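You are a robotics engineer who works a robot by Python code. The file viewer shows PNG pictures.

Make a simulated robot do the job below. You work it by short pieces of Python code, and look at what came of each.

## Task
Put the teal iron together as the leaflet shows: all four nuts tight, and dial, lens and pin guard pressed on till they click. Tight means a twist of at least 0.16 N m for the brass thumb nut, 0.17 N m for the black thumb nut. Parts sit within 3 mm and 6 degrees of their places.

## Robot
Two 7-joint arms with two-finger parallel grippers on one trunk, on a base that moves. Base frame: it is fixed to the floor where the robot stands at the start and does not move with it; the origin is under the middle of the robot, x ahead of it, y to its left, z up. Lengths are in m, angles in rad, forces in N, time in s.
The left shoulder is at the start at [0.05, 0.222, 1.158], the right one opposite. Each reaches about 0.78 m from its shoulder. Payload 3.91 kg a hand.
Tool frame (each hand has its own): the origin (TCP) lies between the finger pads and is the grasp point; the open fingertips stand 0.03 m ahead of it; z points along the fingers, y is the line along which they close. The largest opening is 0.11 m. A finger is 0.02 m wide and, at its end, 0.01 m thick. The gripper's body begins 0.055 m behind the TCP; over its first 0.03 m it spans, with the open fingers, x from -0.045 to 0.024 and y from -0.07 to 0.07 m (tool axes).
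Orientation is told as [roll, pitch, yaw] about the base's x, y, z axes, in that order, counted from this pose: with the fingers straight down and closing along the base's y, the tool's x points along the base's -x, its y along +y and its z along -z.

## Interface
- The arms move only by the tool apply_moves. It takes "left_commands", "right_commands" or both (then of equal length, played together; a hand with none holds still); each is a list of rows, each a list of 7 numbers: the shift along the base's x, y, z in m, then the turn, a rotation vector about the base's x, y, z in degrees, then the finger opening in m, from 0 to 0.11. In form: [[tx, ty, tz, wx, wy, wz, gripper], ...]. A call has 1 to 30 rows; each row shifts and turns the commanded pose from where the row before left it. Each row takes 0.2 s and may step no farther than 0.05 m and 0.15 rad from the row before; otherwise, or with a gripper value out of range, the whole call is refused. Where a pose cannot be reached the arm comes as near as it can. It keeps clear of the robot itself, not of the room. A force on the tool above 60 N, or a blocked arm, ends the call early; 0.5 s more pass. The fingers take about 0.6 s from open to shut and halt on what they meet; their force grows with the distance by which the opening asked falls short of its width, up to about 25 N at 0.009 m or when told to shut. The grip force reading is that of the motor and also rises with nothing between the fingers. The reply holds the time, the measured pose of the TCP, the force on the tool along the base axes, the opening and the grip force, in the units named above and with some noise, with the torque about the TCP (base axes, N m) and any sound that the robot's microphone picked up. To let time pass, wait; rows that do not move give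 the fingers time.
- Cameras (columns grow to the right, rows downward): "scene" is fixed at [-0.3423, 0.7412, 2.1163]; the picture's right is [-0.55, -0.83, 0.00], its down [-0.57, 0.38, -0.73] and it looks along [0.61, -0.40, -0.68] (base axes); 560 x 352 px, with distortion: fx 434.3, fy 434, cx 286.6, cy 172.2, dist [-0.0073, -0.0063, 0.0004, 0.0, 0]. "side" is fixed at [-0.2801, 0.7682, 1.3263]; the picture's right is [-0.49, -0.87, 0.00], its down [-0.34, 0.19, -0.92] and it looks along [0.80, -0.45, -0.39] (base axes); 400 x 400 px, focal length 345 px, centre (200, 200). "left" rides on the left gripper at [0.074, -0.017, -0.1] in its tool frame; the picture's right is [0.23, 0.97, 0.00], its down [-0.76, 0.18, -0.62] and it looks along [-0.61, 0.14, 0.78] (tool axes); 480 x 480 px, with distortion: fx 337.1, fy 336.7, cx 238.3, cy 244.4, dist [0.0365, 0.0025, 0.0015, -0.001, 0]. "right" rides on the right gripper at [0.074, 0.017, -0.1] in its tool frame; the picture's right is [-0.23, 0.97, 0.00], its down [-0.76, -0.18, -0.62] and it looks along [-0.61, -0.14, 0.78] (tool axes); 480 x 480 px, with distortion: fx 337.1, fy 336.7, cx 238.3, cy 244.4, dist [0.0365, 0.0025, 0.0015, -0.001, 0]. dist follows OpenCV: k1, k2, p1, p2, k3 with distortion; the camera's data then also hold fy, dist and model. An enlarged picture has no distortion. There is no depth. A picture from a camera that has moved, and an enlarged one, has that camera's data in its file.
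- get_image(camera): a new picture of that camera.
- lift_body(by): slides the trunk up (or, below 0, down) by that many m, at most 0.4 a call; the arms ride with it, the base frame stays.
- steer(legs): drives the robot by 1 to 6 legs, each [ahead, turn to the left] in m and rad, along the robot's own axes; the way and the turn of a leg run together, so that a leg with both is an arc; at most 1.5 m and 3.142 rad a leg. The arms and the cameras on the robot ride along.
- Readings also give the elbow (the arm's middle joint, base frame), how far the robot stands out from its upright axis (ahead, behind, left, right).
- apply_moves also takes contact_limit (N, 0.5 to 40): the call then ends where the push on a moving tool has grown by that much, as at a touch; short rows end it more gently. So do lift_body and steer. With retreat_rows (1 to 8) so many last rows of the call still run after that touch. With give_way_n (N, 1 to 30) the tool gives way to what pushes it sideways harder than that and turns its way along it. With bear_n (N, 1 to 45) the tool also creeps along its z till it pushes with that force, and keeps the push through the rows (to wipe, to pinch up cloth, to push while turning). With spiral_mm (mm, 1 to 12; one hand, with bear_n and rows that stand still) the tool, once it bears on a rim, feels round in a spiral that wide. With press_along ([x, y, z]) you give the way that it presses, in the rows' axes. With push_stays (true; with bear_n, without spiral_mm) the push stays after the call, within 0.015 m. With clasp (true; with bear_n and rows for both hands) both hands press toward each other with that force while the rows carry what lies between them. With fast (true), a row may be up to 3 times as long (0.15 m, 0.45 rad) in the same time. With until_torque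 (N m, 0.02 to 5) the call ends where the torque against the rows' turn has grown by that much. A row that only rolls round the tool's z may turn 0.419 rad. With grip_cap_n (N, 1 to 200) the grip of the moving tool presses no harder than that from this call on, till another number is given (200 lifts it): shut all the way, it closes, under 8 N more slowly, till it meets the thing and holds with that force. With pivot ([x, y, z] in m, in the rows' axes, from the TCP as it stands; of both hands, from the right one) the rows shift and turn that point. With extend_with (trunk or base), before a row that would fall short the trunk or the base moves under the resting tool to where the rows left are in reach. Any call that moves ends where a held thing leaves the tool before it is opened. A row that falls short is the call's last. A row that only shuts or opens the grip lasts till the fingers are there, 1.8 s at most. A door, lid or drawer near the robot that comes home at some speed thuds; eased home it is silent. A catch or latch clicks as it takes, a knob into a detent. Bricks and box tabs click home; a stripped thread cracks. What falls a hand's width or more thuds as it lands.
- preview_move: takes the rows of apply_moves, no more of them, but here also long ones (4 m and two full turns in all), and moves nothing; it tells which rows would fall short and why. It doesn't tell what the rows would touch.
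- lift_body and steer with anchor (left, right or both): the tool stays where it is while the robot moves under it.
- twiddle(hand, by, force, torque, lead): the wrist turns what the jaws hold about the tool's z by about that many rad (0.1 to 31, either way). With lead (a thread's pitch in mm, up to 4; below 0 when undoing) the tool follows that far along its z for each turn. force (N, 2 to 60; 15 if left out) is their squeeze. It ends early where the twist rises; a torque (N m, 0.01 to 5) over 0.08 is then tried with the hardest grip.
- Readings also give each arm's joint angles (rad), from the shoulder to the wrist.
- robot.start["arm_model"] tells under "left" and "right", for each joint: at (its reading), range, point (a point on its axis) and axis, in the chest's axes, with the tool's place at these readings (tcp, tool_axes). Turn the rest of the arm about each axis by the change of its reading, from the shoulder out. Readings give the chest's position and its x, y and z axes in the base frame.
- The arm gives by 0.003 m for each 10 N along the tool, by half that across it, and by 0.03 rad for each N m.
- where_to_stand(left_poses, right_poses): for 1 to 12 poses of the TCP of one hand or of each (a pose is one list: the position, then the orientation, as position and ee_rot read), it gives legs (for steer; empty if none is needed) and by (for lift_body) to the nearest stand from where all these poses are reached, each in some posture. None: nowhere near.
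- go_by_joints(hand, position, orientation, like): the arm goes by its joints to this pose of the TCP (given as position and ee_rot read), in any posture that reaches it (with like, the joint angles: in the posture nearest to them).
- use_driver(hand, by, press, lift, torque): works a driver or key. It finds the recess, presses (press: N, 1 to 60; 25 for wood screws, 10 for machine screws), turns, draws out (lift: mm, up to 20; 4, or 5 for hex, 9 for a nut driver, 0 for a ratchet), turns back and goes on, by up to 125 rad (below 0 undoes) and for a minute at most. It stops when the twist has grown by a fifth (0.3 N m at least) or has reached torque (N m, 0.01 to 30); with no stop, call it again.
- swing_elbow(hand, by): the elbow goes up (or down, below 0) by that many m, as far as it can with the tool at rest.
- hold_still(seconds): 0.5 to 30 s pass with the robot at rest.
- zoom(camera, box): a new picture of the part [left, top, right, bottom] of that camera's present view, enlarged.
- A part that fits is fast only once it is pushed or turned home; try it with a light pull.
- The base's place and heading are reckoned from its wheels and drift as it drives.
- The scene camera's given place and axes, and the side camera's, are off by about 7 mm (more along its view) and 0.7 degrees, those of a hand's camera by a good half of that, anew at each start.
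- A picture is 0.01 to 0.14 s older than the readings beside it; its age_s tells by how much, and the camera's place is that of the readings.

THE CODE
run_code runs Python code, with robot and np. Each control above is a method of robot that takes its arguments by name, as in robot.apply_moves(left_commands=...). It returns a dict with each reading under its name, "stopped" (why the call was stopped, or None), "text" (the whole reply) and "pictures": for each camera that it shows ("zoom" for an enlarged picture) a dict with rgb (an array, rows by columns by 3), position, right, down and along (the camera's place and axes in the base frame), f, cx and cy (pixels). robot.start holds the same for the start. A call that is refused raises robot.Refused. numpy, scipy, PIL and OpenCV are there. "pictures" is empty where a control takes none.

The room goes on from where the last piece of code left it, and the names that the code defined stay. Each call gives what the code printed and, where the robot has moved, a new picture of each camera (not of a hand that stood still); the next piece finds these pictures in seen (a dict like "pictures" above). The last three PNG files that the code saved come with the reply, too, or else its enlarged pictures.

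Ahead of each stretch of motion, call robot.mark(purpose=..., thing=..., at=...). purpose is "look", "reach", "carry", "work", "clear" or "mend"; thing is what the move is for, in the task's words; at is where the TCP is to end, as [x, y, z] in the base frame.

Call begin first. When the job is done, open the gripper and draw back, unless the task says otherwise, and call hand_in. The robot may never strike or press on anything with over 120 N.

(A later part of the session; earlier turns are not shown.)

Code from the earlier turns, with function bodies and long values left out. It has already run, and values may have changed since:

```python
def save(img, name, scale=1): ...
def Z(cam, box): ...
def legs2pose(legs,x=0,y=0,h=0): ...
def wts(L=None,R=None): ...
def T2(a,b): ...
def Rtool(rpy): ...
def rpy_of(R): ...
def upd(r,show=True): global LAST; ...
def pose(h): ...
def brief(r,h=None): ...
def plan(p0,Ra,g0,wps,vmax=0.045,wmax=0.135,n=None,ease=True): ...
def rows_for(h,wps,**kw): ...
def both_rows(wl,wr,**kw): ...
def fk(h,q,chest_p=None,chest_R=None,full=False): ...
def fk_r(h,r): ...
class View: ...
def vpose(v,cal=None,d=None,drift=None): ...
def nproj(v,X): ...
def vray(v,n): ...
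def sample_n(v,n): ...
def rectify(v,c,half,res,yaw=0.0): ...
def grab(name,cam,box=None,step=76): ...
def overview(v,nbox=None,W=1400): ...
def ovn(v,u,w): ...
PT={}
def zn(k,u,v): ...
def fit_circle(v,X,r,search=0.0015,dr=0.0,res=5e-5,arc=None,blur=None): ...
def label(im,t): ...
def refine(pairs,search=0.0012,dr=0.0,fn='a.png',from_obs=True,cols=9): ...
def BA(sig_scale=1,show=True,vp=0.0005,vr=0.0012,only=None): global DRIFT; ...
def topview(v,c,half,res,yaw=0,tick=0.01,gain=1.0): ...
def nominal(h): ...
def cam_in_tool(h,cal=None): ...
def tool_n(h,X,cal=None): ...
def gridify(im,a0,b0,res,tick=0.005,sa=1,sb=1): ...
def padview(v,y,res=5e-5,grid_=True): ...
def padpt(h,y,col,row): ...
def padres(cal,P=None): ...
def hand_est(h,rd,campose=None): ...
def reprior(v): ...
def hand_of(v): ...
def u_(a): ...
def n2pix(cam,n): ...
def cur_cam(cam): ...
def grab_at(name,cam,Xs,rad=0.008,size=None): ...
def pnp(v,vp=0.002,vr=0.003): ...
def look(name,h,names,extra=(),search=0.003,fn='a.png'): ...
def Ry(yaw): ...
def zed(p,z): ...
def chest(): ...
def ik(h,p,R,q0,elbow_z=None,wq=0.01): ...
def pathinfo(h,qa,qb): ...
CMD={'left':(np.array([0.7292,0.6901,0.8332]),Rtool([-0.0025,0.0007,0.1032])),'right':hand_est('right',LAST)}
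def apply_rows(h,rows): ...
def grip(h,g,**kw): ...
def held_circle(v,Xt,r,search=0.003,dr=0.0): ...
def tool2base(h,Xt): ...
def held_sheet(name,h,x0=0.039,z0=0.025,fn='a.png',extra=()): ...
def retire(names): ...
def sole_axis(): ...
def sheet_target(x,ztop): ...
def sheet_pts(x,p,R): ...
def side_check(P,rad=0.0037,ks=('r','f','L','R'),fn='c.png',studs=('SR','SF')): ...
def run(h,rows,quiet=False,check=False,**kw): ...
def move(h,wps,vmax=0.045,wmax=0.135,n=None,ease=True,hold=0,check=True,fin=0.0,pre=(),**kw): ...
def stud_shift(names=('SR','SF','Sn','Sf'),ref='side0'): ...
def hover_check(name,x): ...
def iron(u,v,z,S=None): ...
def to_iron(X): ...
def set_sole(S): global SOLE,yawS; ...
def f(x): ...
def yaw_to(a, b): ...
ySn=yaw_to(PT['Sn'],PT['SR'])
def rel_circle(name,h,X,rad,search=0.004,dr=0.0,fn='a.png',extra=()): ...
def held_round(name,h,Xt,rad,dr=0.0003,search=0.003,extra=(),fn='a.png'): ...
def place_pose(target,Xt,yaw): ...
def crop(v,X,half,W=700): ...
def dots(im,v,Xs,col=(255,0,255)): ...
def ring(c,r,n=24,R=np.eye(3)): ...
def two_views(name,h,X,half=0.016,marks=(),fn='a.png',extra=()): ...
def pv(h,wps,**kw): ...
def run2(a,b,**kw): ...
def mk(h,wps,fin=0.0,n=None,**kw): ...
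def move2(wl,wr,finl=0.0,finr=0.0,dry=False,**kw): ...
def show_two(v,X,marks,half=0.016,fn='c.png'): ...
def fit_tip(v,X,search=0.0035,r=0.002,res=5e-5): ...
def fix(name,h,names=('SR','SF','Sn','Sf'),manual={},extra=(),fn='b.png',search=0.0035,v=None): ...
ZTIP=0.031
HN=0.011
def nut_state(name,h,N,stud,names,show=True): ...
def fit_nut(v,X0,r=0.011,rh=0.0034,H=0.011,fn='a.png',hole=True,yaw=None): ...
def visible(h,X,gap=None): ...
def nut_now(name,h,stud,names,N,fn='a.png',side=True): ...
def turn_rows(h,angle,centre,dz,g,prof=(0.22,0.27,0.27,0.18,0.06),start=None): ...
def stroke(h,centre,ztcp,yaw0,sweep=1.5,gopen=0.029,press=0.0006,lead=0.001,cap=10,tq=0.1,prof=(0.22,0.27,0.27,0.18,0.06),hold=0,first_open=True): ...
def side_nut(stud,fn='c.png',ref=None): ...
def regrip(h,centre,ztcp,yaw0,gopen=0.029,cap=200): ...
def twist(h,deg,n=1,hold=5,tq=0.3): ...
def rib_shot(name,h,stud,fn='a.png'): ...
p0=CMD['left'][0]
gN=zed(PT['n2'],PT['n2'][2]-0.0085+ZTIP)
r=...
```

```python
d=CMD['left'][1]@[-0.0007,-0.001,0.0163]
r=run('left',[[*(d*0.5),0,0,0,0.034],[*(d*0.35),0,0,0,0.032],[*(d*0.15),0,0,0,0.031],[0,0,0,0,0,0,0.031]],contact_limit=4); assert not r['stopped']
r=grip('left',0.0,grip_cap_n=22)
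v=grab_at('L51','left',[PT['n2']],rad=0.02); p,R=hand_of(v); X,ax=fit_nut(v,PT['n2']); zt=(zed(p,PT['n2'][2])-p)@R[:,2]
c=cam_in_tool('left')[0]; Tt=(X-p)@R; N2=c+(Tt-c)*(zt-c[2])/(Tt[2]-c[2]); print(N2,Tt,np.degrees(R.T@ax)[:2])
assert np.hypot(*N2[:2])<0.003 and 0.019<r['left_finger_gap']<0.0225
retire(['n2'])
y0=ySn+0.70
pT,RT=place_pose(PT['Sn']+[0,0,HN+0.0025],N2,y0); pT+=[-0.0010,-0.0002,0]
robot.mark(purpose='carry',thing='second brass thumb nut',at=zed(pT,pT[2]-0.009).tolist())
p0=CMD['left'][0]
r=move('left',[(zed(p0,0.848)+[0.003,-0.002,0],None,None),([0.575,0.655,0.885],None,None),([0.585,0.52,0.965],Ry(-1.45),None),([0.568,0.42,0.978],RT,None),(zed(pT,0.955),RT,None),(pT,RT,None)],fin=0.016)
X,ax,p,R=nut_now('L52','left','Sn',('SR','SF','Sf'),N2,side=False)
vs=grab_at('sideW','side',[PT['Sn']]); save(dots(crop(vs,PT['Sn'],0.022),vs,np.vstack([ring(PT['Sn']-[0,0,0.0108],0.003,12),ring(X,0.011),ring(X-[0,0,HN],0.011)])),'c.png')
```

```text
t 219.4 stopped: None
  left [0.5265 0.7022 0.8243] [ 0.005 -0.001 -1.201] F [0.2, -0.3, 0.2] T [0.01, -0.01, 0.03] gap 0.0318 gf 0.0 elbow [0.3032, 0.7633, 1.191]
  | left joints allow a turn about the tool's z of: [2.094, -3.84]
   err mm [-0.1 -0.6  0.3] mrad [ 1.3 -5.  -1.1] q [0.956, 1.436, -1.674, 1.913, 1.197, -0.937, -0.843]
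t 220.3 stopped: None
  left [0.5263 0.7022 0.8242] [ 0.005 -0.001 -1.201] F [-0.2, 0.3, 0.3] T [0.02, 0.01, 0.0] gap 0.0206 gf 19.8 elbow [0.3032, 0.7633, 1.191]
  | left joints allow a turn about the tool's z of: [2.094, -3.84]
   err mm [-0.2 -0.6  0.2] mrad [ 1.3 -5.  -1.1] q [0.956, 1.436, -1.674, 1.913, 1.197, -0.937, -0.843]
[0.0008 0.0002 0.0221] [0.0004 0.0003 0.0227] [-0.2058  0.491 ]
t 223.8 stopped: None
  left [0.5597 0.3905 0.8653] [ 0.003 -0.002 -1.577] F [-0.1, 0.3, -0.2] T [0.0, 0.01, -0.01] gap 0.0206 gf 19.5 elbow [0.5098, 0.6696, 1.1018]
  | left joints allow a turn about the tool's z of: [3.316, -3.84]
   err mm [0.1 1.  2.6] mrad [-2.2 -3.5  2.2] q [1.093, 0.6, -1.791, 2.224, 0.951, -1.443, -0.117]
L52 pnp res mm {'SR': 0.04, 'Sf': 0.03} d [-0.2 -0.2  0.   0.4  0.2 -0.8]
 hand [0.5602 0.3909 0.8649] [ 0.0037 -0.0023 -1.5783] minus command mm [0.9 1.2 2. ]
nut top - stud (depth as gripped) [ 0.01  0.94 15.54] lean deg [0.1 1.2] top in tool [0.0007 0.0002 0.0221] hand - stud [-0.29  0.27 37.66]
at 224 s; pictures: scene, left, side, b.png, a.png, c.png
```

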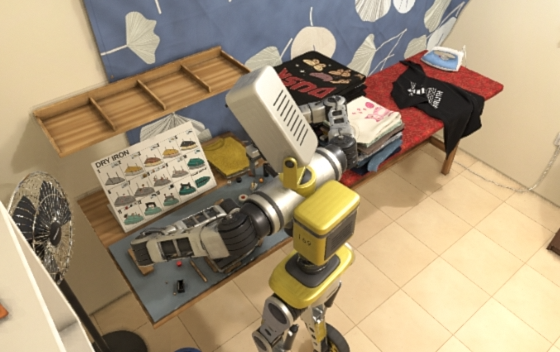

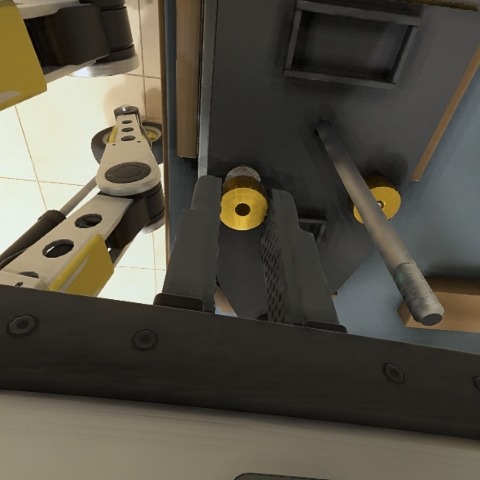

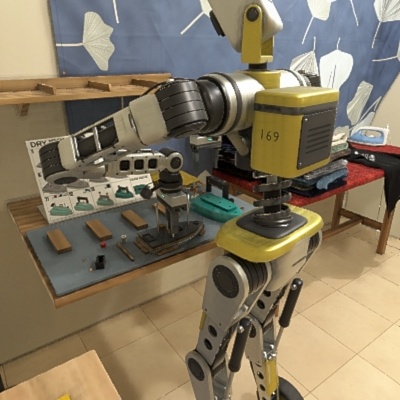

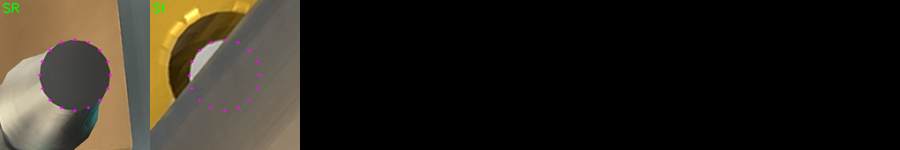

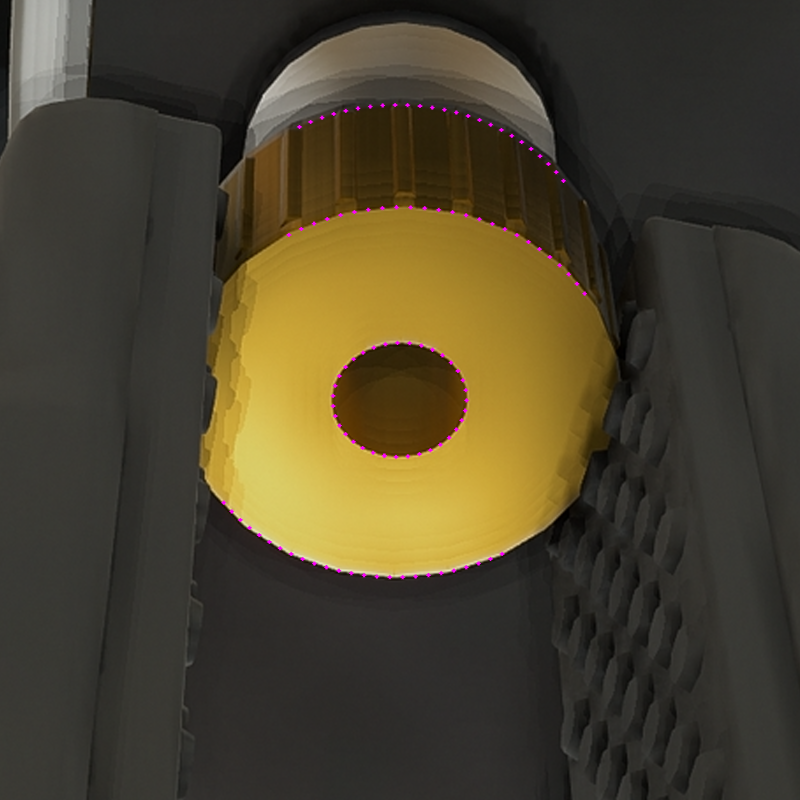

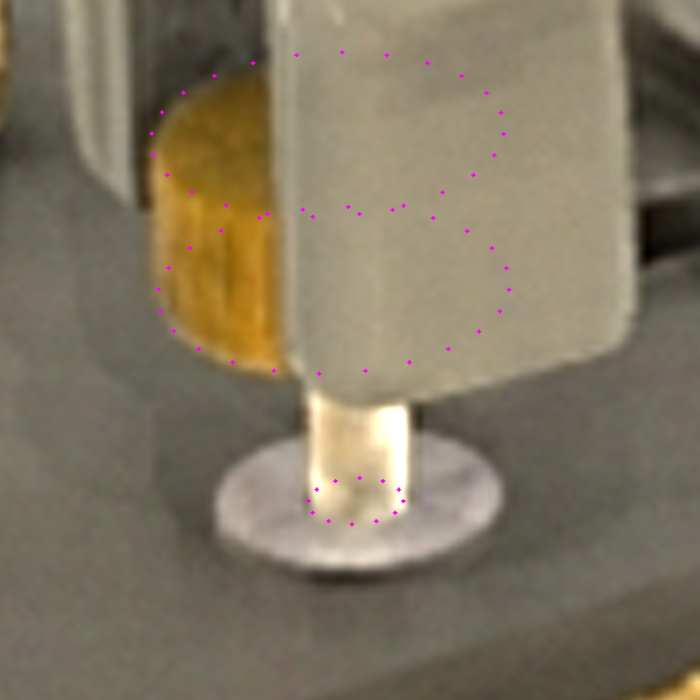

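```python
r=run('left',[[0,-0.0006,-0.0015,0,0,0,0],[0,0,-0.0015,0,0,0,0],[0,0,0,0,0,0,0]])
X,ax,p,R=nut_now('L53','left','Sn',('SR','SF','Sf'),N2,side=False)
vs=grab_at('sideW','side',[PT['Sn']]); save(dots(crop(vs,PT['Sn'],0.022),vs,np.vstack([ring(PT['Sn']-[0,0,0.0108],0.003,12),ring(X,0.011),ring(X-[0,0,HN],0.011)])),'c.png')
```

```text
t 224.4 stopped: None
  left [0.56   0.3895 0.8597] [ 0.003 -0.002 -1.577] F [0.6, -0.4, -1.3] T [-0.01, 0.0, 0.0] gap 0.0206 gf 19.9 elbow [0.5114, 0.6705, 1.0996]
  | left joints allow a turn about the tool's z of: [3.316, -3.84]
   err mm [0.6 0.6 0.7] mrad [-1.4 -3.7  1.8] q [1.086, 0.593, -1.796, 2.211, 0.942, -1.438, -0.119]
L53 pnp res mm {'SR': 0.19, 'Sf': 0.15} d [-8.5  1.1 -0.8  0.9  0.2 -0.9]
 hand [0.5609 0.3884 0.8606] [ 0.0029 -0.0094 -1.5793] minus command mm [ 1.6 -0.7  0.8]
nut top - stud (depth as gripped) [ 0.65 -1.72 11.34] lean deg [0.3 1.6] top in tool [0.0007 0.0002 0.0221] hand - stud [ 0.37 -2.23 33.46]
at 224 s; pictures: scene, left, side, b.png, a.png, c.png
```

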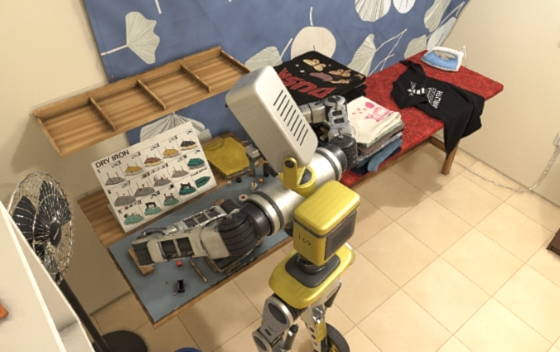

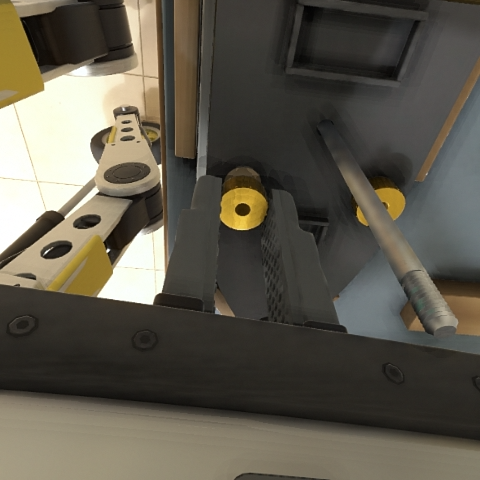

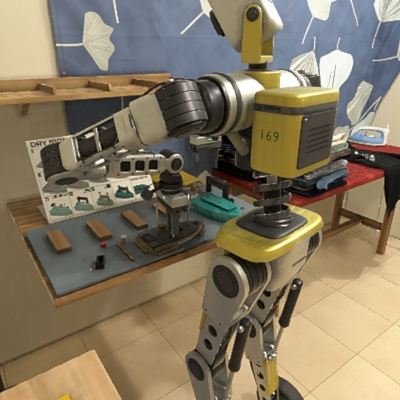

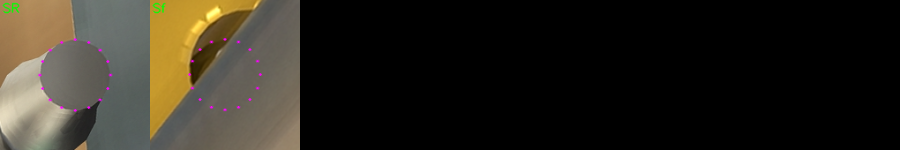

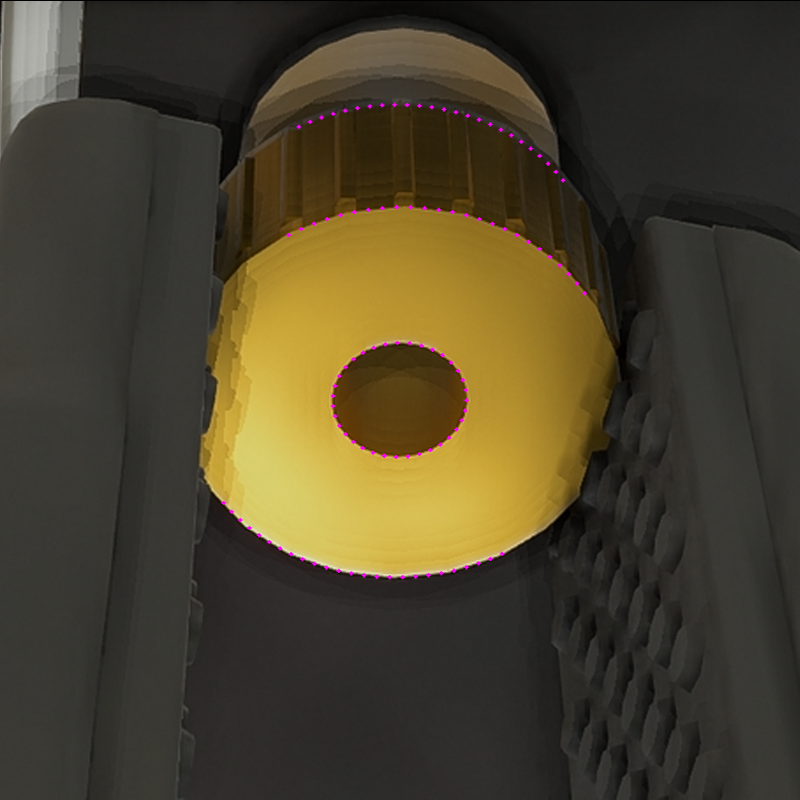

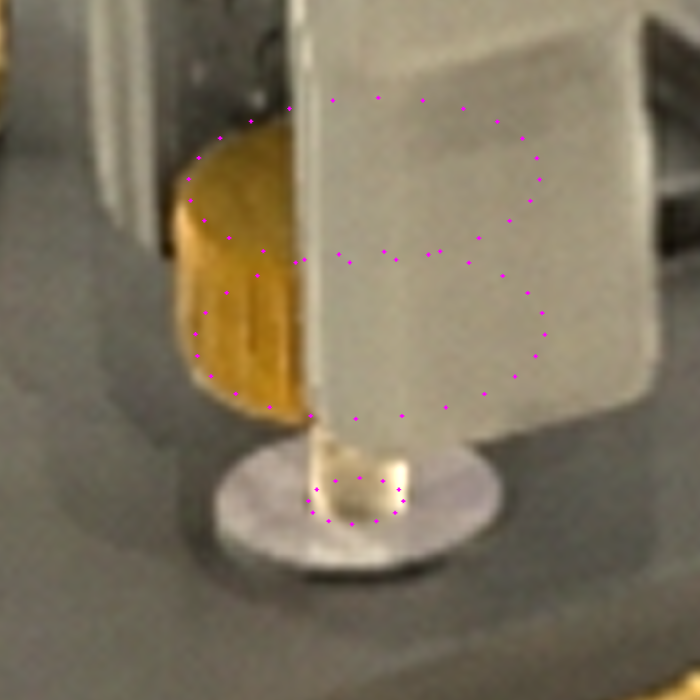

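```python
X,ax,p,R=nut_now('L54','left','Sn',('SR',),N2,side=False)
vs=grab_at('sideW','side',[PT['Sn']]); save(dots(crop(vs,PT['Sn'],0.022),vs,np.vstack([ring(PT['Sn']-[0,0,0.0108],0.003,12),ring(X,0.011),ring(X-HN*ax,0.011)])),'c.png')
e=(X-HN*ax-PT['Sn']); print('foot',e*1000)
if np.hypot(*e[:2])<0.0012:
    r=run('left',[[-0.6*e[0],-0.6*e[1],-0.001,0,0,0,0]]+[[0,0,-0.0015,0,0,0,0]]*6,contact_limit=4)
    X,ax,p,R=nut_now('L55','left','Sn',('SR',),N2,side=False)
    vs=grab_at('sideW','side',[PT['Sn']]); save(dots(crop(vs,PT['Sn'],0.022),vs,np.vstack([ring(PT['Sn']-[0,0,0.0108],0.003,12),ring(X,0.011),ring(X-HN*ax,0.011)])),'c.png')
```

```text
L54 pnp res mm {'SR': 0.01} d [ 0.1 -0.   0.1  0.3  0.5 -0.2]
 hand [0.5605 0.3896 0.8607] [ 0.0039 -0.0009 -1.5784] minus command mm [1.2 0.5 0.9]
nut top - stud (depth as gripped) [ 0.27 -0.36 11.43] lean deg [0.1 1.2] top in tool [0.0007 0.0002 0.0221] hand - stud [-0.04 -1.06 33.55]
foot [ 0.2526 -0.5826  0.4337]
t 226.2 stopped: stopped in row 6 (left hand): the force on the tool changed by as much as was asked; the commanded pose now lies on the row's line, as far along as the tool got
  left [0.5593 0.3888 0.8533] [ 0.003 -0.002 -1.577] F [-0.6, -0.3, -0.7] T [-0.02, -0.01, 0.0] gap 0.0204 gf 19.6 elbow [0.5099, 0.67, 1.0972]
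  | left joints allow a turn about the tool's z of: [3.316, -3.84]
  | stopped in row 6 (left hand): the force on the tool changed by as much as was asked; the commanded pose now lies on the row's line, as far along as the tool got
   err mm [0.1 0.1 0. ] mrad [-2.  -2.6  2.4] q [1.073, 0.593, -1.805, 2.196, 0.927, -1.424, -0.124]
L55 pnp res mm {'SR': 0.02} d [ 0.1  0.   0.1  0.3  1.1 -0.6]
 hand [0.5601 0.3904 0.8537] [ 0.0028 -0.0017 -1.5776] minus command mm [ 1.   0.9 -0.1]
nut top - stud (depth as gripped) [-0.18  0.33  4.42] lean deg [ 0.  -0.2] top in tool [0.0007 0.0002 0.0221] hand - stud [-0.42 -0.32 26.54]
at 226 s; pictures: scene, left, side, b.png, a.png, c.png
```

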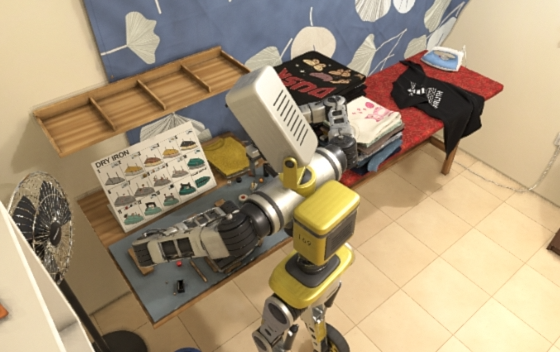

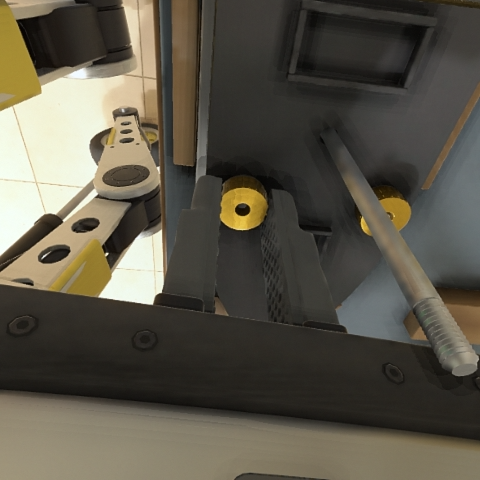

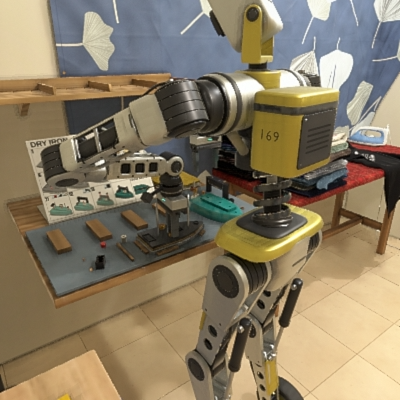

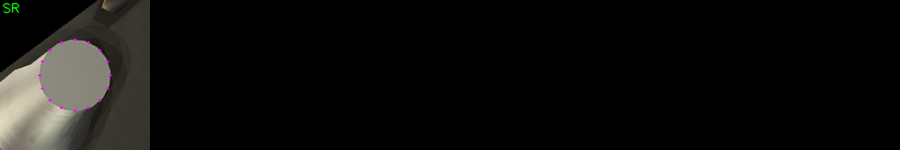

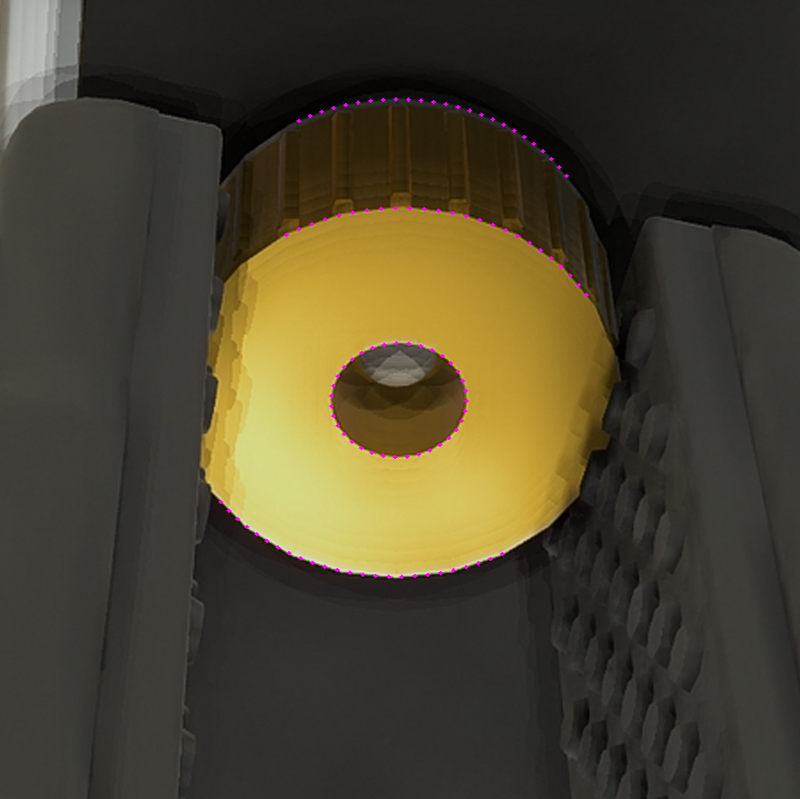

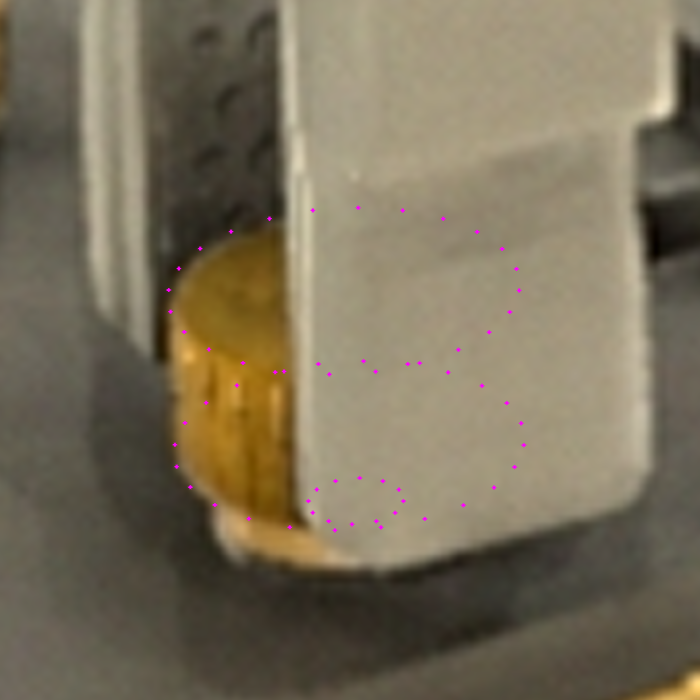

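```python
robot.mark(purpose='work',thing='second brass thumb nut',at=zed(PT['Sn'],0.853).tolist())
ctr=CMD['left'][0]-(p-X)
rows=[[0,0,-0.001,0,0,0,0]]+turn_rows('left',-1.45,ctr,-0.0003,0,prof=(0.12,0.2,0.2,0.2,0.2,0.08))
r=run('left',rows,until_torque=0.12)
ctr=PT['Sn']+[-0.0009,-0.0003,0]
if not r['stopped']:
    for i in range(5):
        r=stroke('left',ctr,0.8535,ySn+0.75,press=0.0004 if i<3 else 0.0,cap=11,tq=0.1,gopen=0.028)
        if r['stopped']: break
side_nut('Sn'); vb=rib_shot('L56','left','Sn','b.png')
```

```text
t 227.9 stopped: None
  left [0.5593 0.3909 0.8537] [ 0.001 -0.003 -3.034] F [-2.5, 1.0, 0.4] T [0.01, -0.01, 0.04] gap 0.0199 gf 18.0 elbow [0.545, 0.6593, 1.1489]
  | left joints allow a turn about the tool's z of: [1.92, -5.411]
   err mm [0.5 0.1 1.5] mrad [-2.4  2.6 -3.5] q [1.318, 0.515, -2.059, 2.192, 1.009, -1.23, -1.45]
t 232.1 pos [0.5597 0.3913 0.8534] yaw -3.036 F [-0.1, 2.1, 5.4] T [0.06, -0.03, 0.05] gap 0.0198 gf 9.2 []
t 236.5 pos [0.5597 0.3913 0.853 ] yaw -3.034 F [2.2, 3.0, 0.6] T [0.03, -0.03, 0.02] gap 0.0198 gf 9.1 []
t 240.1 pos [0.5591 0.3899 0.8534] yaw -3.034 F [-1.3, 2.3, 1.3] T [0.08, 0.03, 0.04] gap 0.0198 gf 9.0 []
t 243.9 pos [0.5589 0.3899 0.8537] yaw -3.03 F [-0.4, 1.2, 0.3] T [0.02, -0.04, 0.01] gap 0.0198 gf 8.8 []
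t 248.1 pos [0.5596 0.3917 0.8542] yaw -3.03 F [0.0, 0.0, 0.4] T [-0.01, 0.02, 0.03] gap 0.0203 gf 9.6 []
at 248 s; pictures: scene, left, side, c.png, b.png
```

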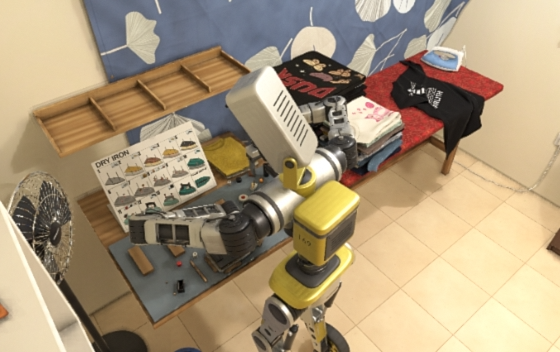

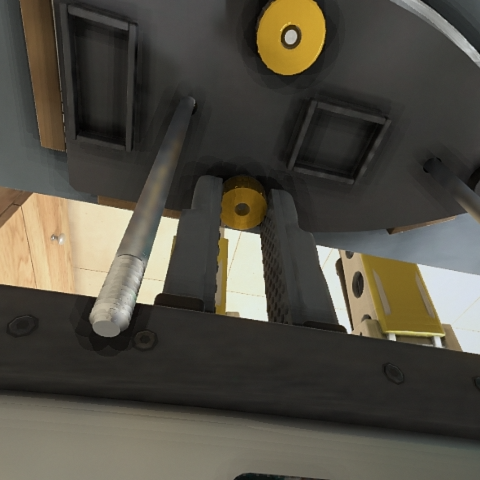

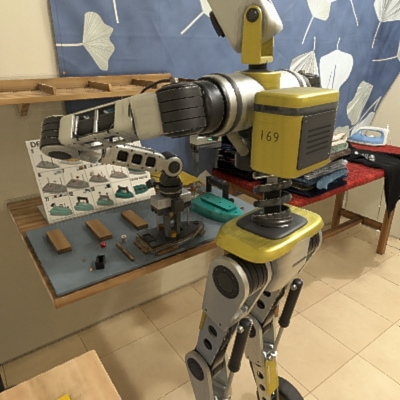

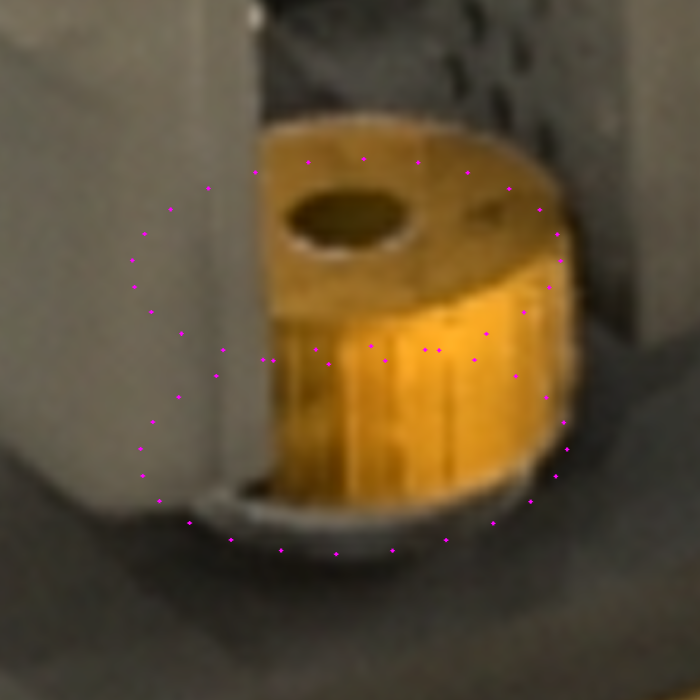

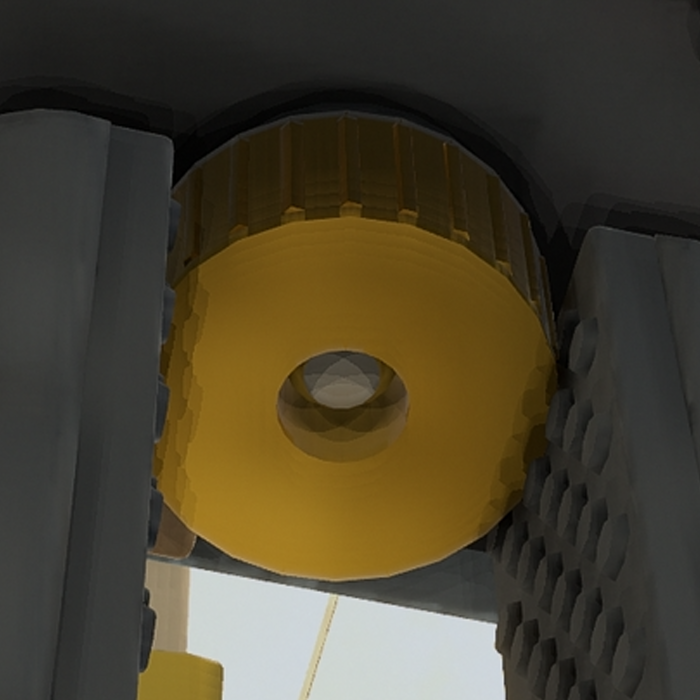

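```python
ctr=ctr+[0,0.0003,0]
for i in range(13):
    r=stroke('left',ctr,0.8533,ySn+0.75,press=0.0,cap=11,tq=0.1,gopen=0.028)
    if r['stopped'] or r['left_torque'][2]>0.1: break
side_nut('Sn'); vb=rib_shot('L57','left','Sn','b.png')
```

```text
t 252.0 pos [0.5602 0.3915 0.8524] yaw -3.034 F [2.3, -2.0, 0.5] T [-0.02, -0.06, 0.05] gap 0.0209 gf 9.3 []
t 255.5 pos [0.5602 0.391  0.8542] yaw -3.032 F [2.5, -0.2, -0.4] T [-0.01, -0.02, 0.05] gap 0.0212 gf 8.6 []
t 259.9 pos [0.5604 0.391  0.854 ] yaw -3.031 F [4.0, 1.5, 0.6] T [0.03, -0.07, 0.03] gap 0.021 gf 9.0 []
t 263.9 pos [0.5586 0.3888 0.8538] yaw -3.029 F [-1.4, -0.8, 1.7] T [0.01, 0.02, 0.0] gap 0.0212 gf 9.2 []
t 267.9 pos [0.56   0.3903 0.8538] yaw -3.034 F [0.7, -0.4, 0.1] T [-0.03, -0.03, 0.02] gap 0.0213 gf 9.3 []
t 272.0 pos [0.5588 0.3908 0.8525] yaw -3.031 F [-2.4, 2.0, 1.0] T [0.02, 0.02, -0.05] gap 0.0202 gf 10.0 []
t 276.4 pos [0.5597 0.391  0.853 ] yaw -3.033 F [1.6, -0.3, 1.0] T [-0.04, -0.03, 0.03] gap 0.0202 gf 9.8 []
t 280.3 pos [0.5592 0.3909 0.8528] yaw -3.032 F [-0.4, 0.3, 0.2] T [-0.01, -0.01, -0.01] gap 0.0202 gf 9.0 []
t 284.4 pos [0.5593 0.3909 0.8531] yaw -3.034 F [3.3, -0.1, 0.3] T [-0.05, -0.08, 0.02] gap 0.0202 gf 9.7 []
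t 288.2 pos [0.5594 0.3909 0.8535] yaw -3.029 F [-0.8, -1.0, -0.5] T [-0.01, 0.01, 0.0] gap 0.0202 gf 8.6 []
t 292.3 pos [0.5598 0.39   0.8534] yaw -3.029 F [-0.3, 0.4, -0.3] T [0.01, 0.0, -0.02] gap 0.0207 gf 9.7 []
t 295.5 pos [0.5592 0.3903 0.8534] yaw -1.607 F [-0.2, -0.8, 0.1] T [-0.01, -0.02, -0.04] gap 0.02 gf 9.3 ['stopped in row 9 (left hand): the torque grew by the amount asked; the commanded pose is now the measured one']
at 295 s; pictures: scene, left, side, c.png, b.png
```

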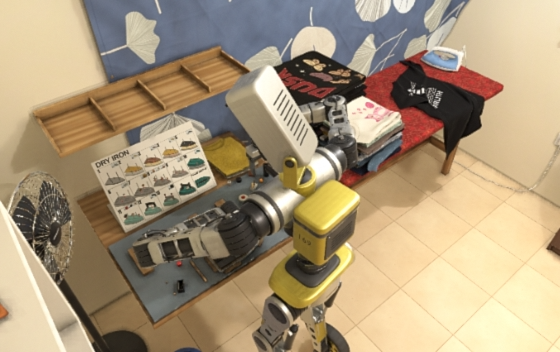

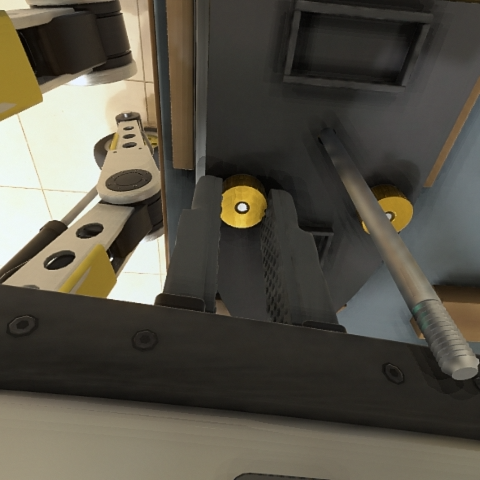

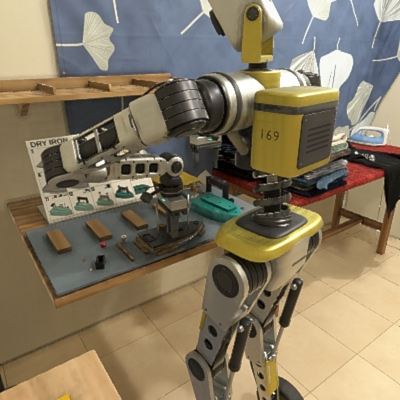

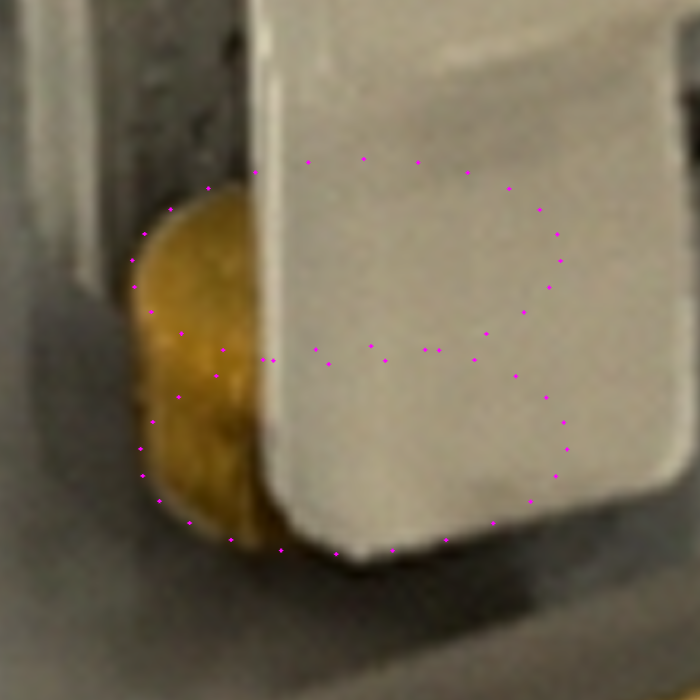

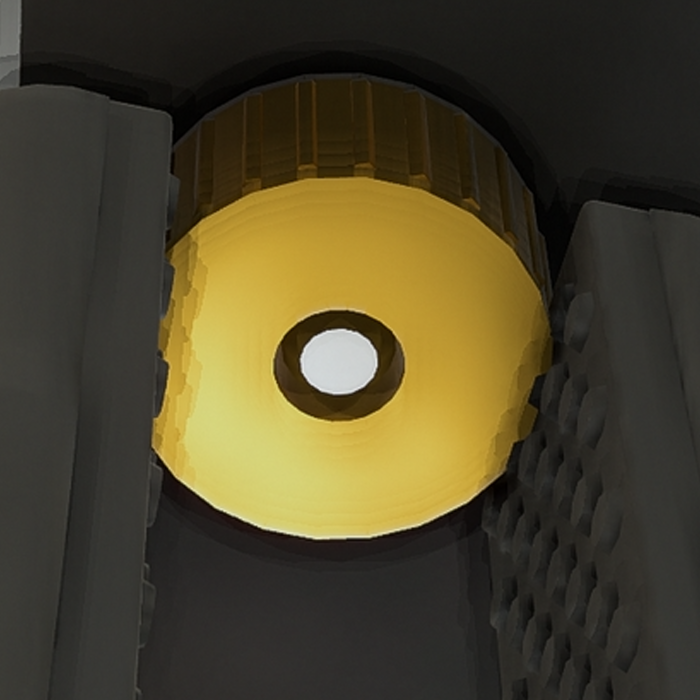

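```python
r=run('left',[[0,0,0,0,0,0,0.0]]*4,grip_cap_n=200)
va=rib_shot('L58','left','Sn','a.png')
r=twist('left',66,n=26,hold=0,tq=0.24)
vb=rib_shot('L59','left','Sn','b.png')
```

```text
t 296.3 stopped: None
  left [0.5592 0.3903 0.8534] [ 0.004  0.001 -1.6  ] F [0.2, -0.4, 2.3] T [0.02, 0.05, -0.11] gap 0.0197 gf 23.9 elbow [0.5074, 0.6704, 1.0945]
  | left joints allow a turn about the tool's z of: [3.316, -4.014]
   err mm [0.1 0.1 0.1] mrad [ 0.2 -0.1  7.4] q [1.058, 0.593, -1.796, 2.19, 0.916, -1.433, -0.152]
t 300.3 yaw -1.893 F [-1.0, 1.4, 0.4] T [-0.03, 0.01, -0.06] gap 0.0198 gf 24.4 ['stopped in row 8 (left hand): the torque grew by the amount asked; the commanded pose is now the measured one']
at 300 s; pictures: scene, left, side, a.png, b.png
```

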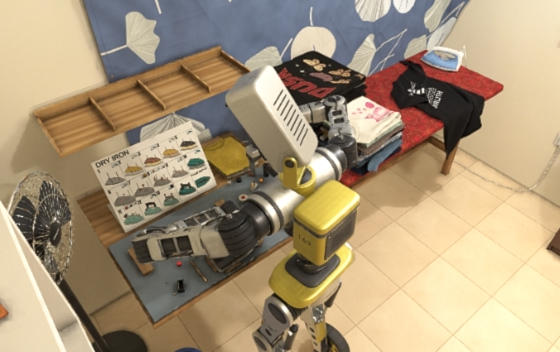

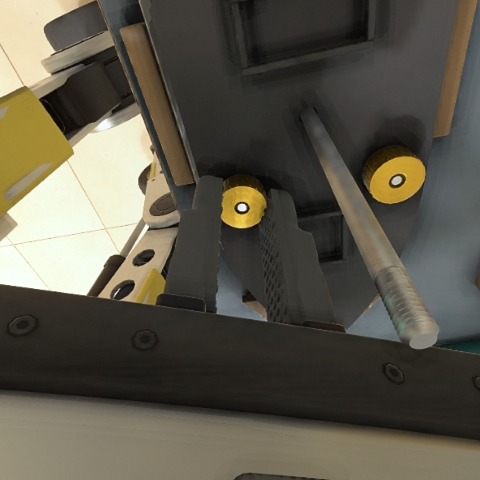

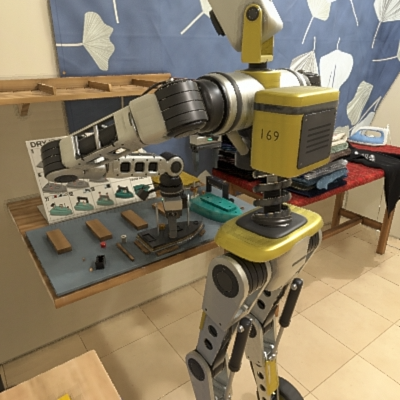

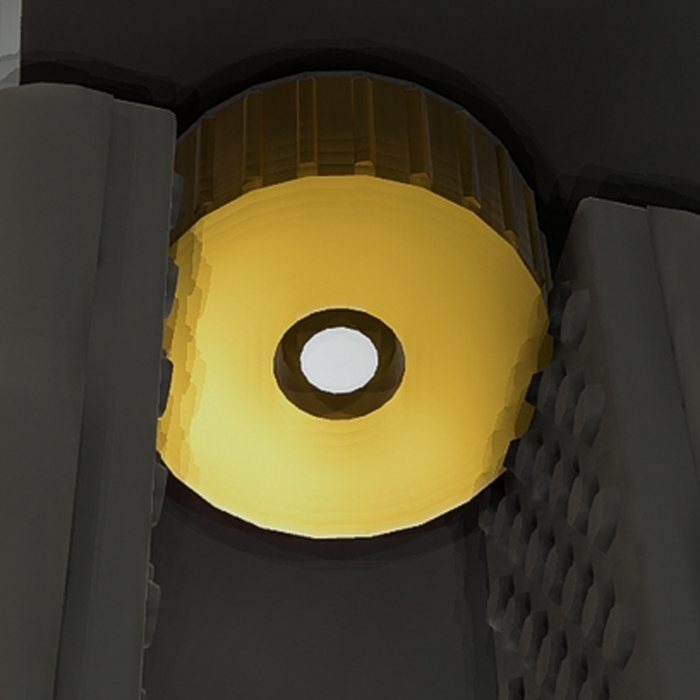

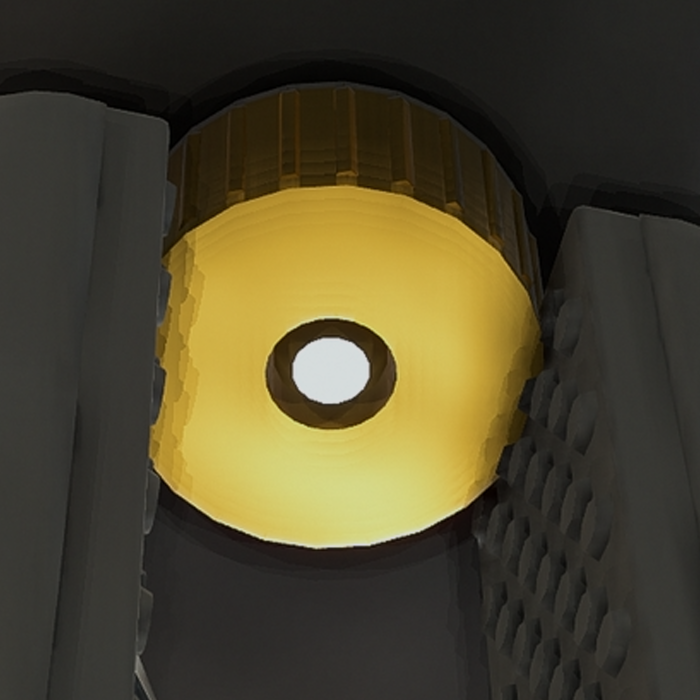

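```python
for i in range(9):
    r=twist('left',4,n=2,hold=0,tq=0.45)
    if r['stopped'] or r['left_torque'][2]>=0.28: break
vb=rib_shot('L60','left','Sn','b.png')
```

```text
t 301.0 yaw -1.951 F [-2.4, 0.9, 1.8] T [0.03, 0.0, 0.3] gap 0.0198 gf 24.0 []
at 301 s; pictures: scene, left, side, b.png
```

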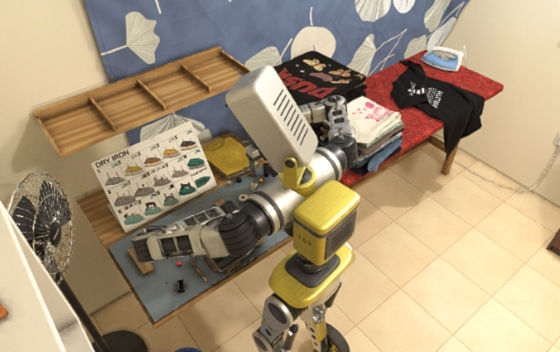

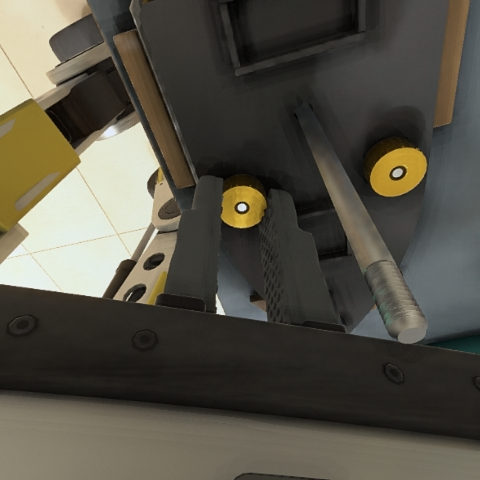

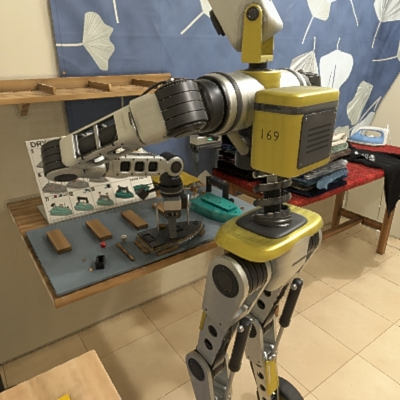

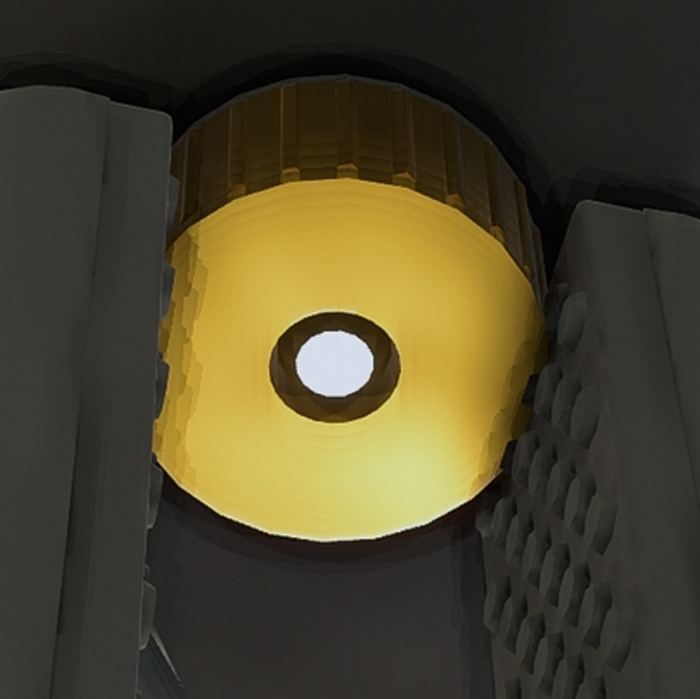

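```python
r=twist('left',1.5,hold=2,tq=0.45)
vb=rib_shot('L61','left','Sn','b.png')
```

```text
t 301.7 yaw -1.983 F [-0.8, -0.9, 0.4] T [-0.04, -0.02, 0.2] gap 0.0198 gf 24.8 []
at 302 s; pictures: scene, side, b.png
```

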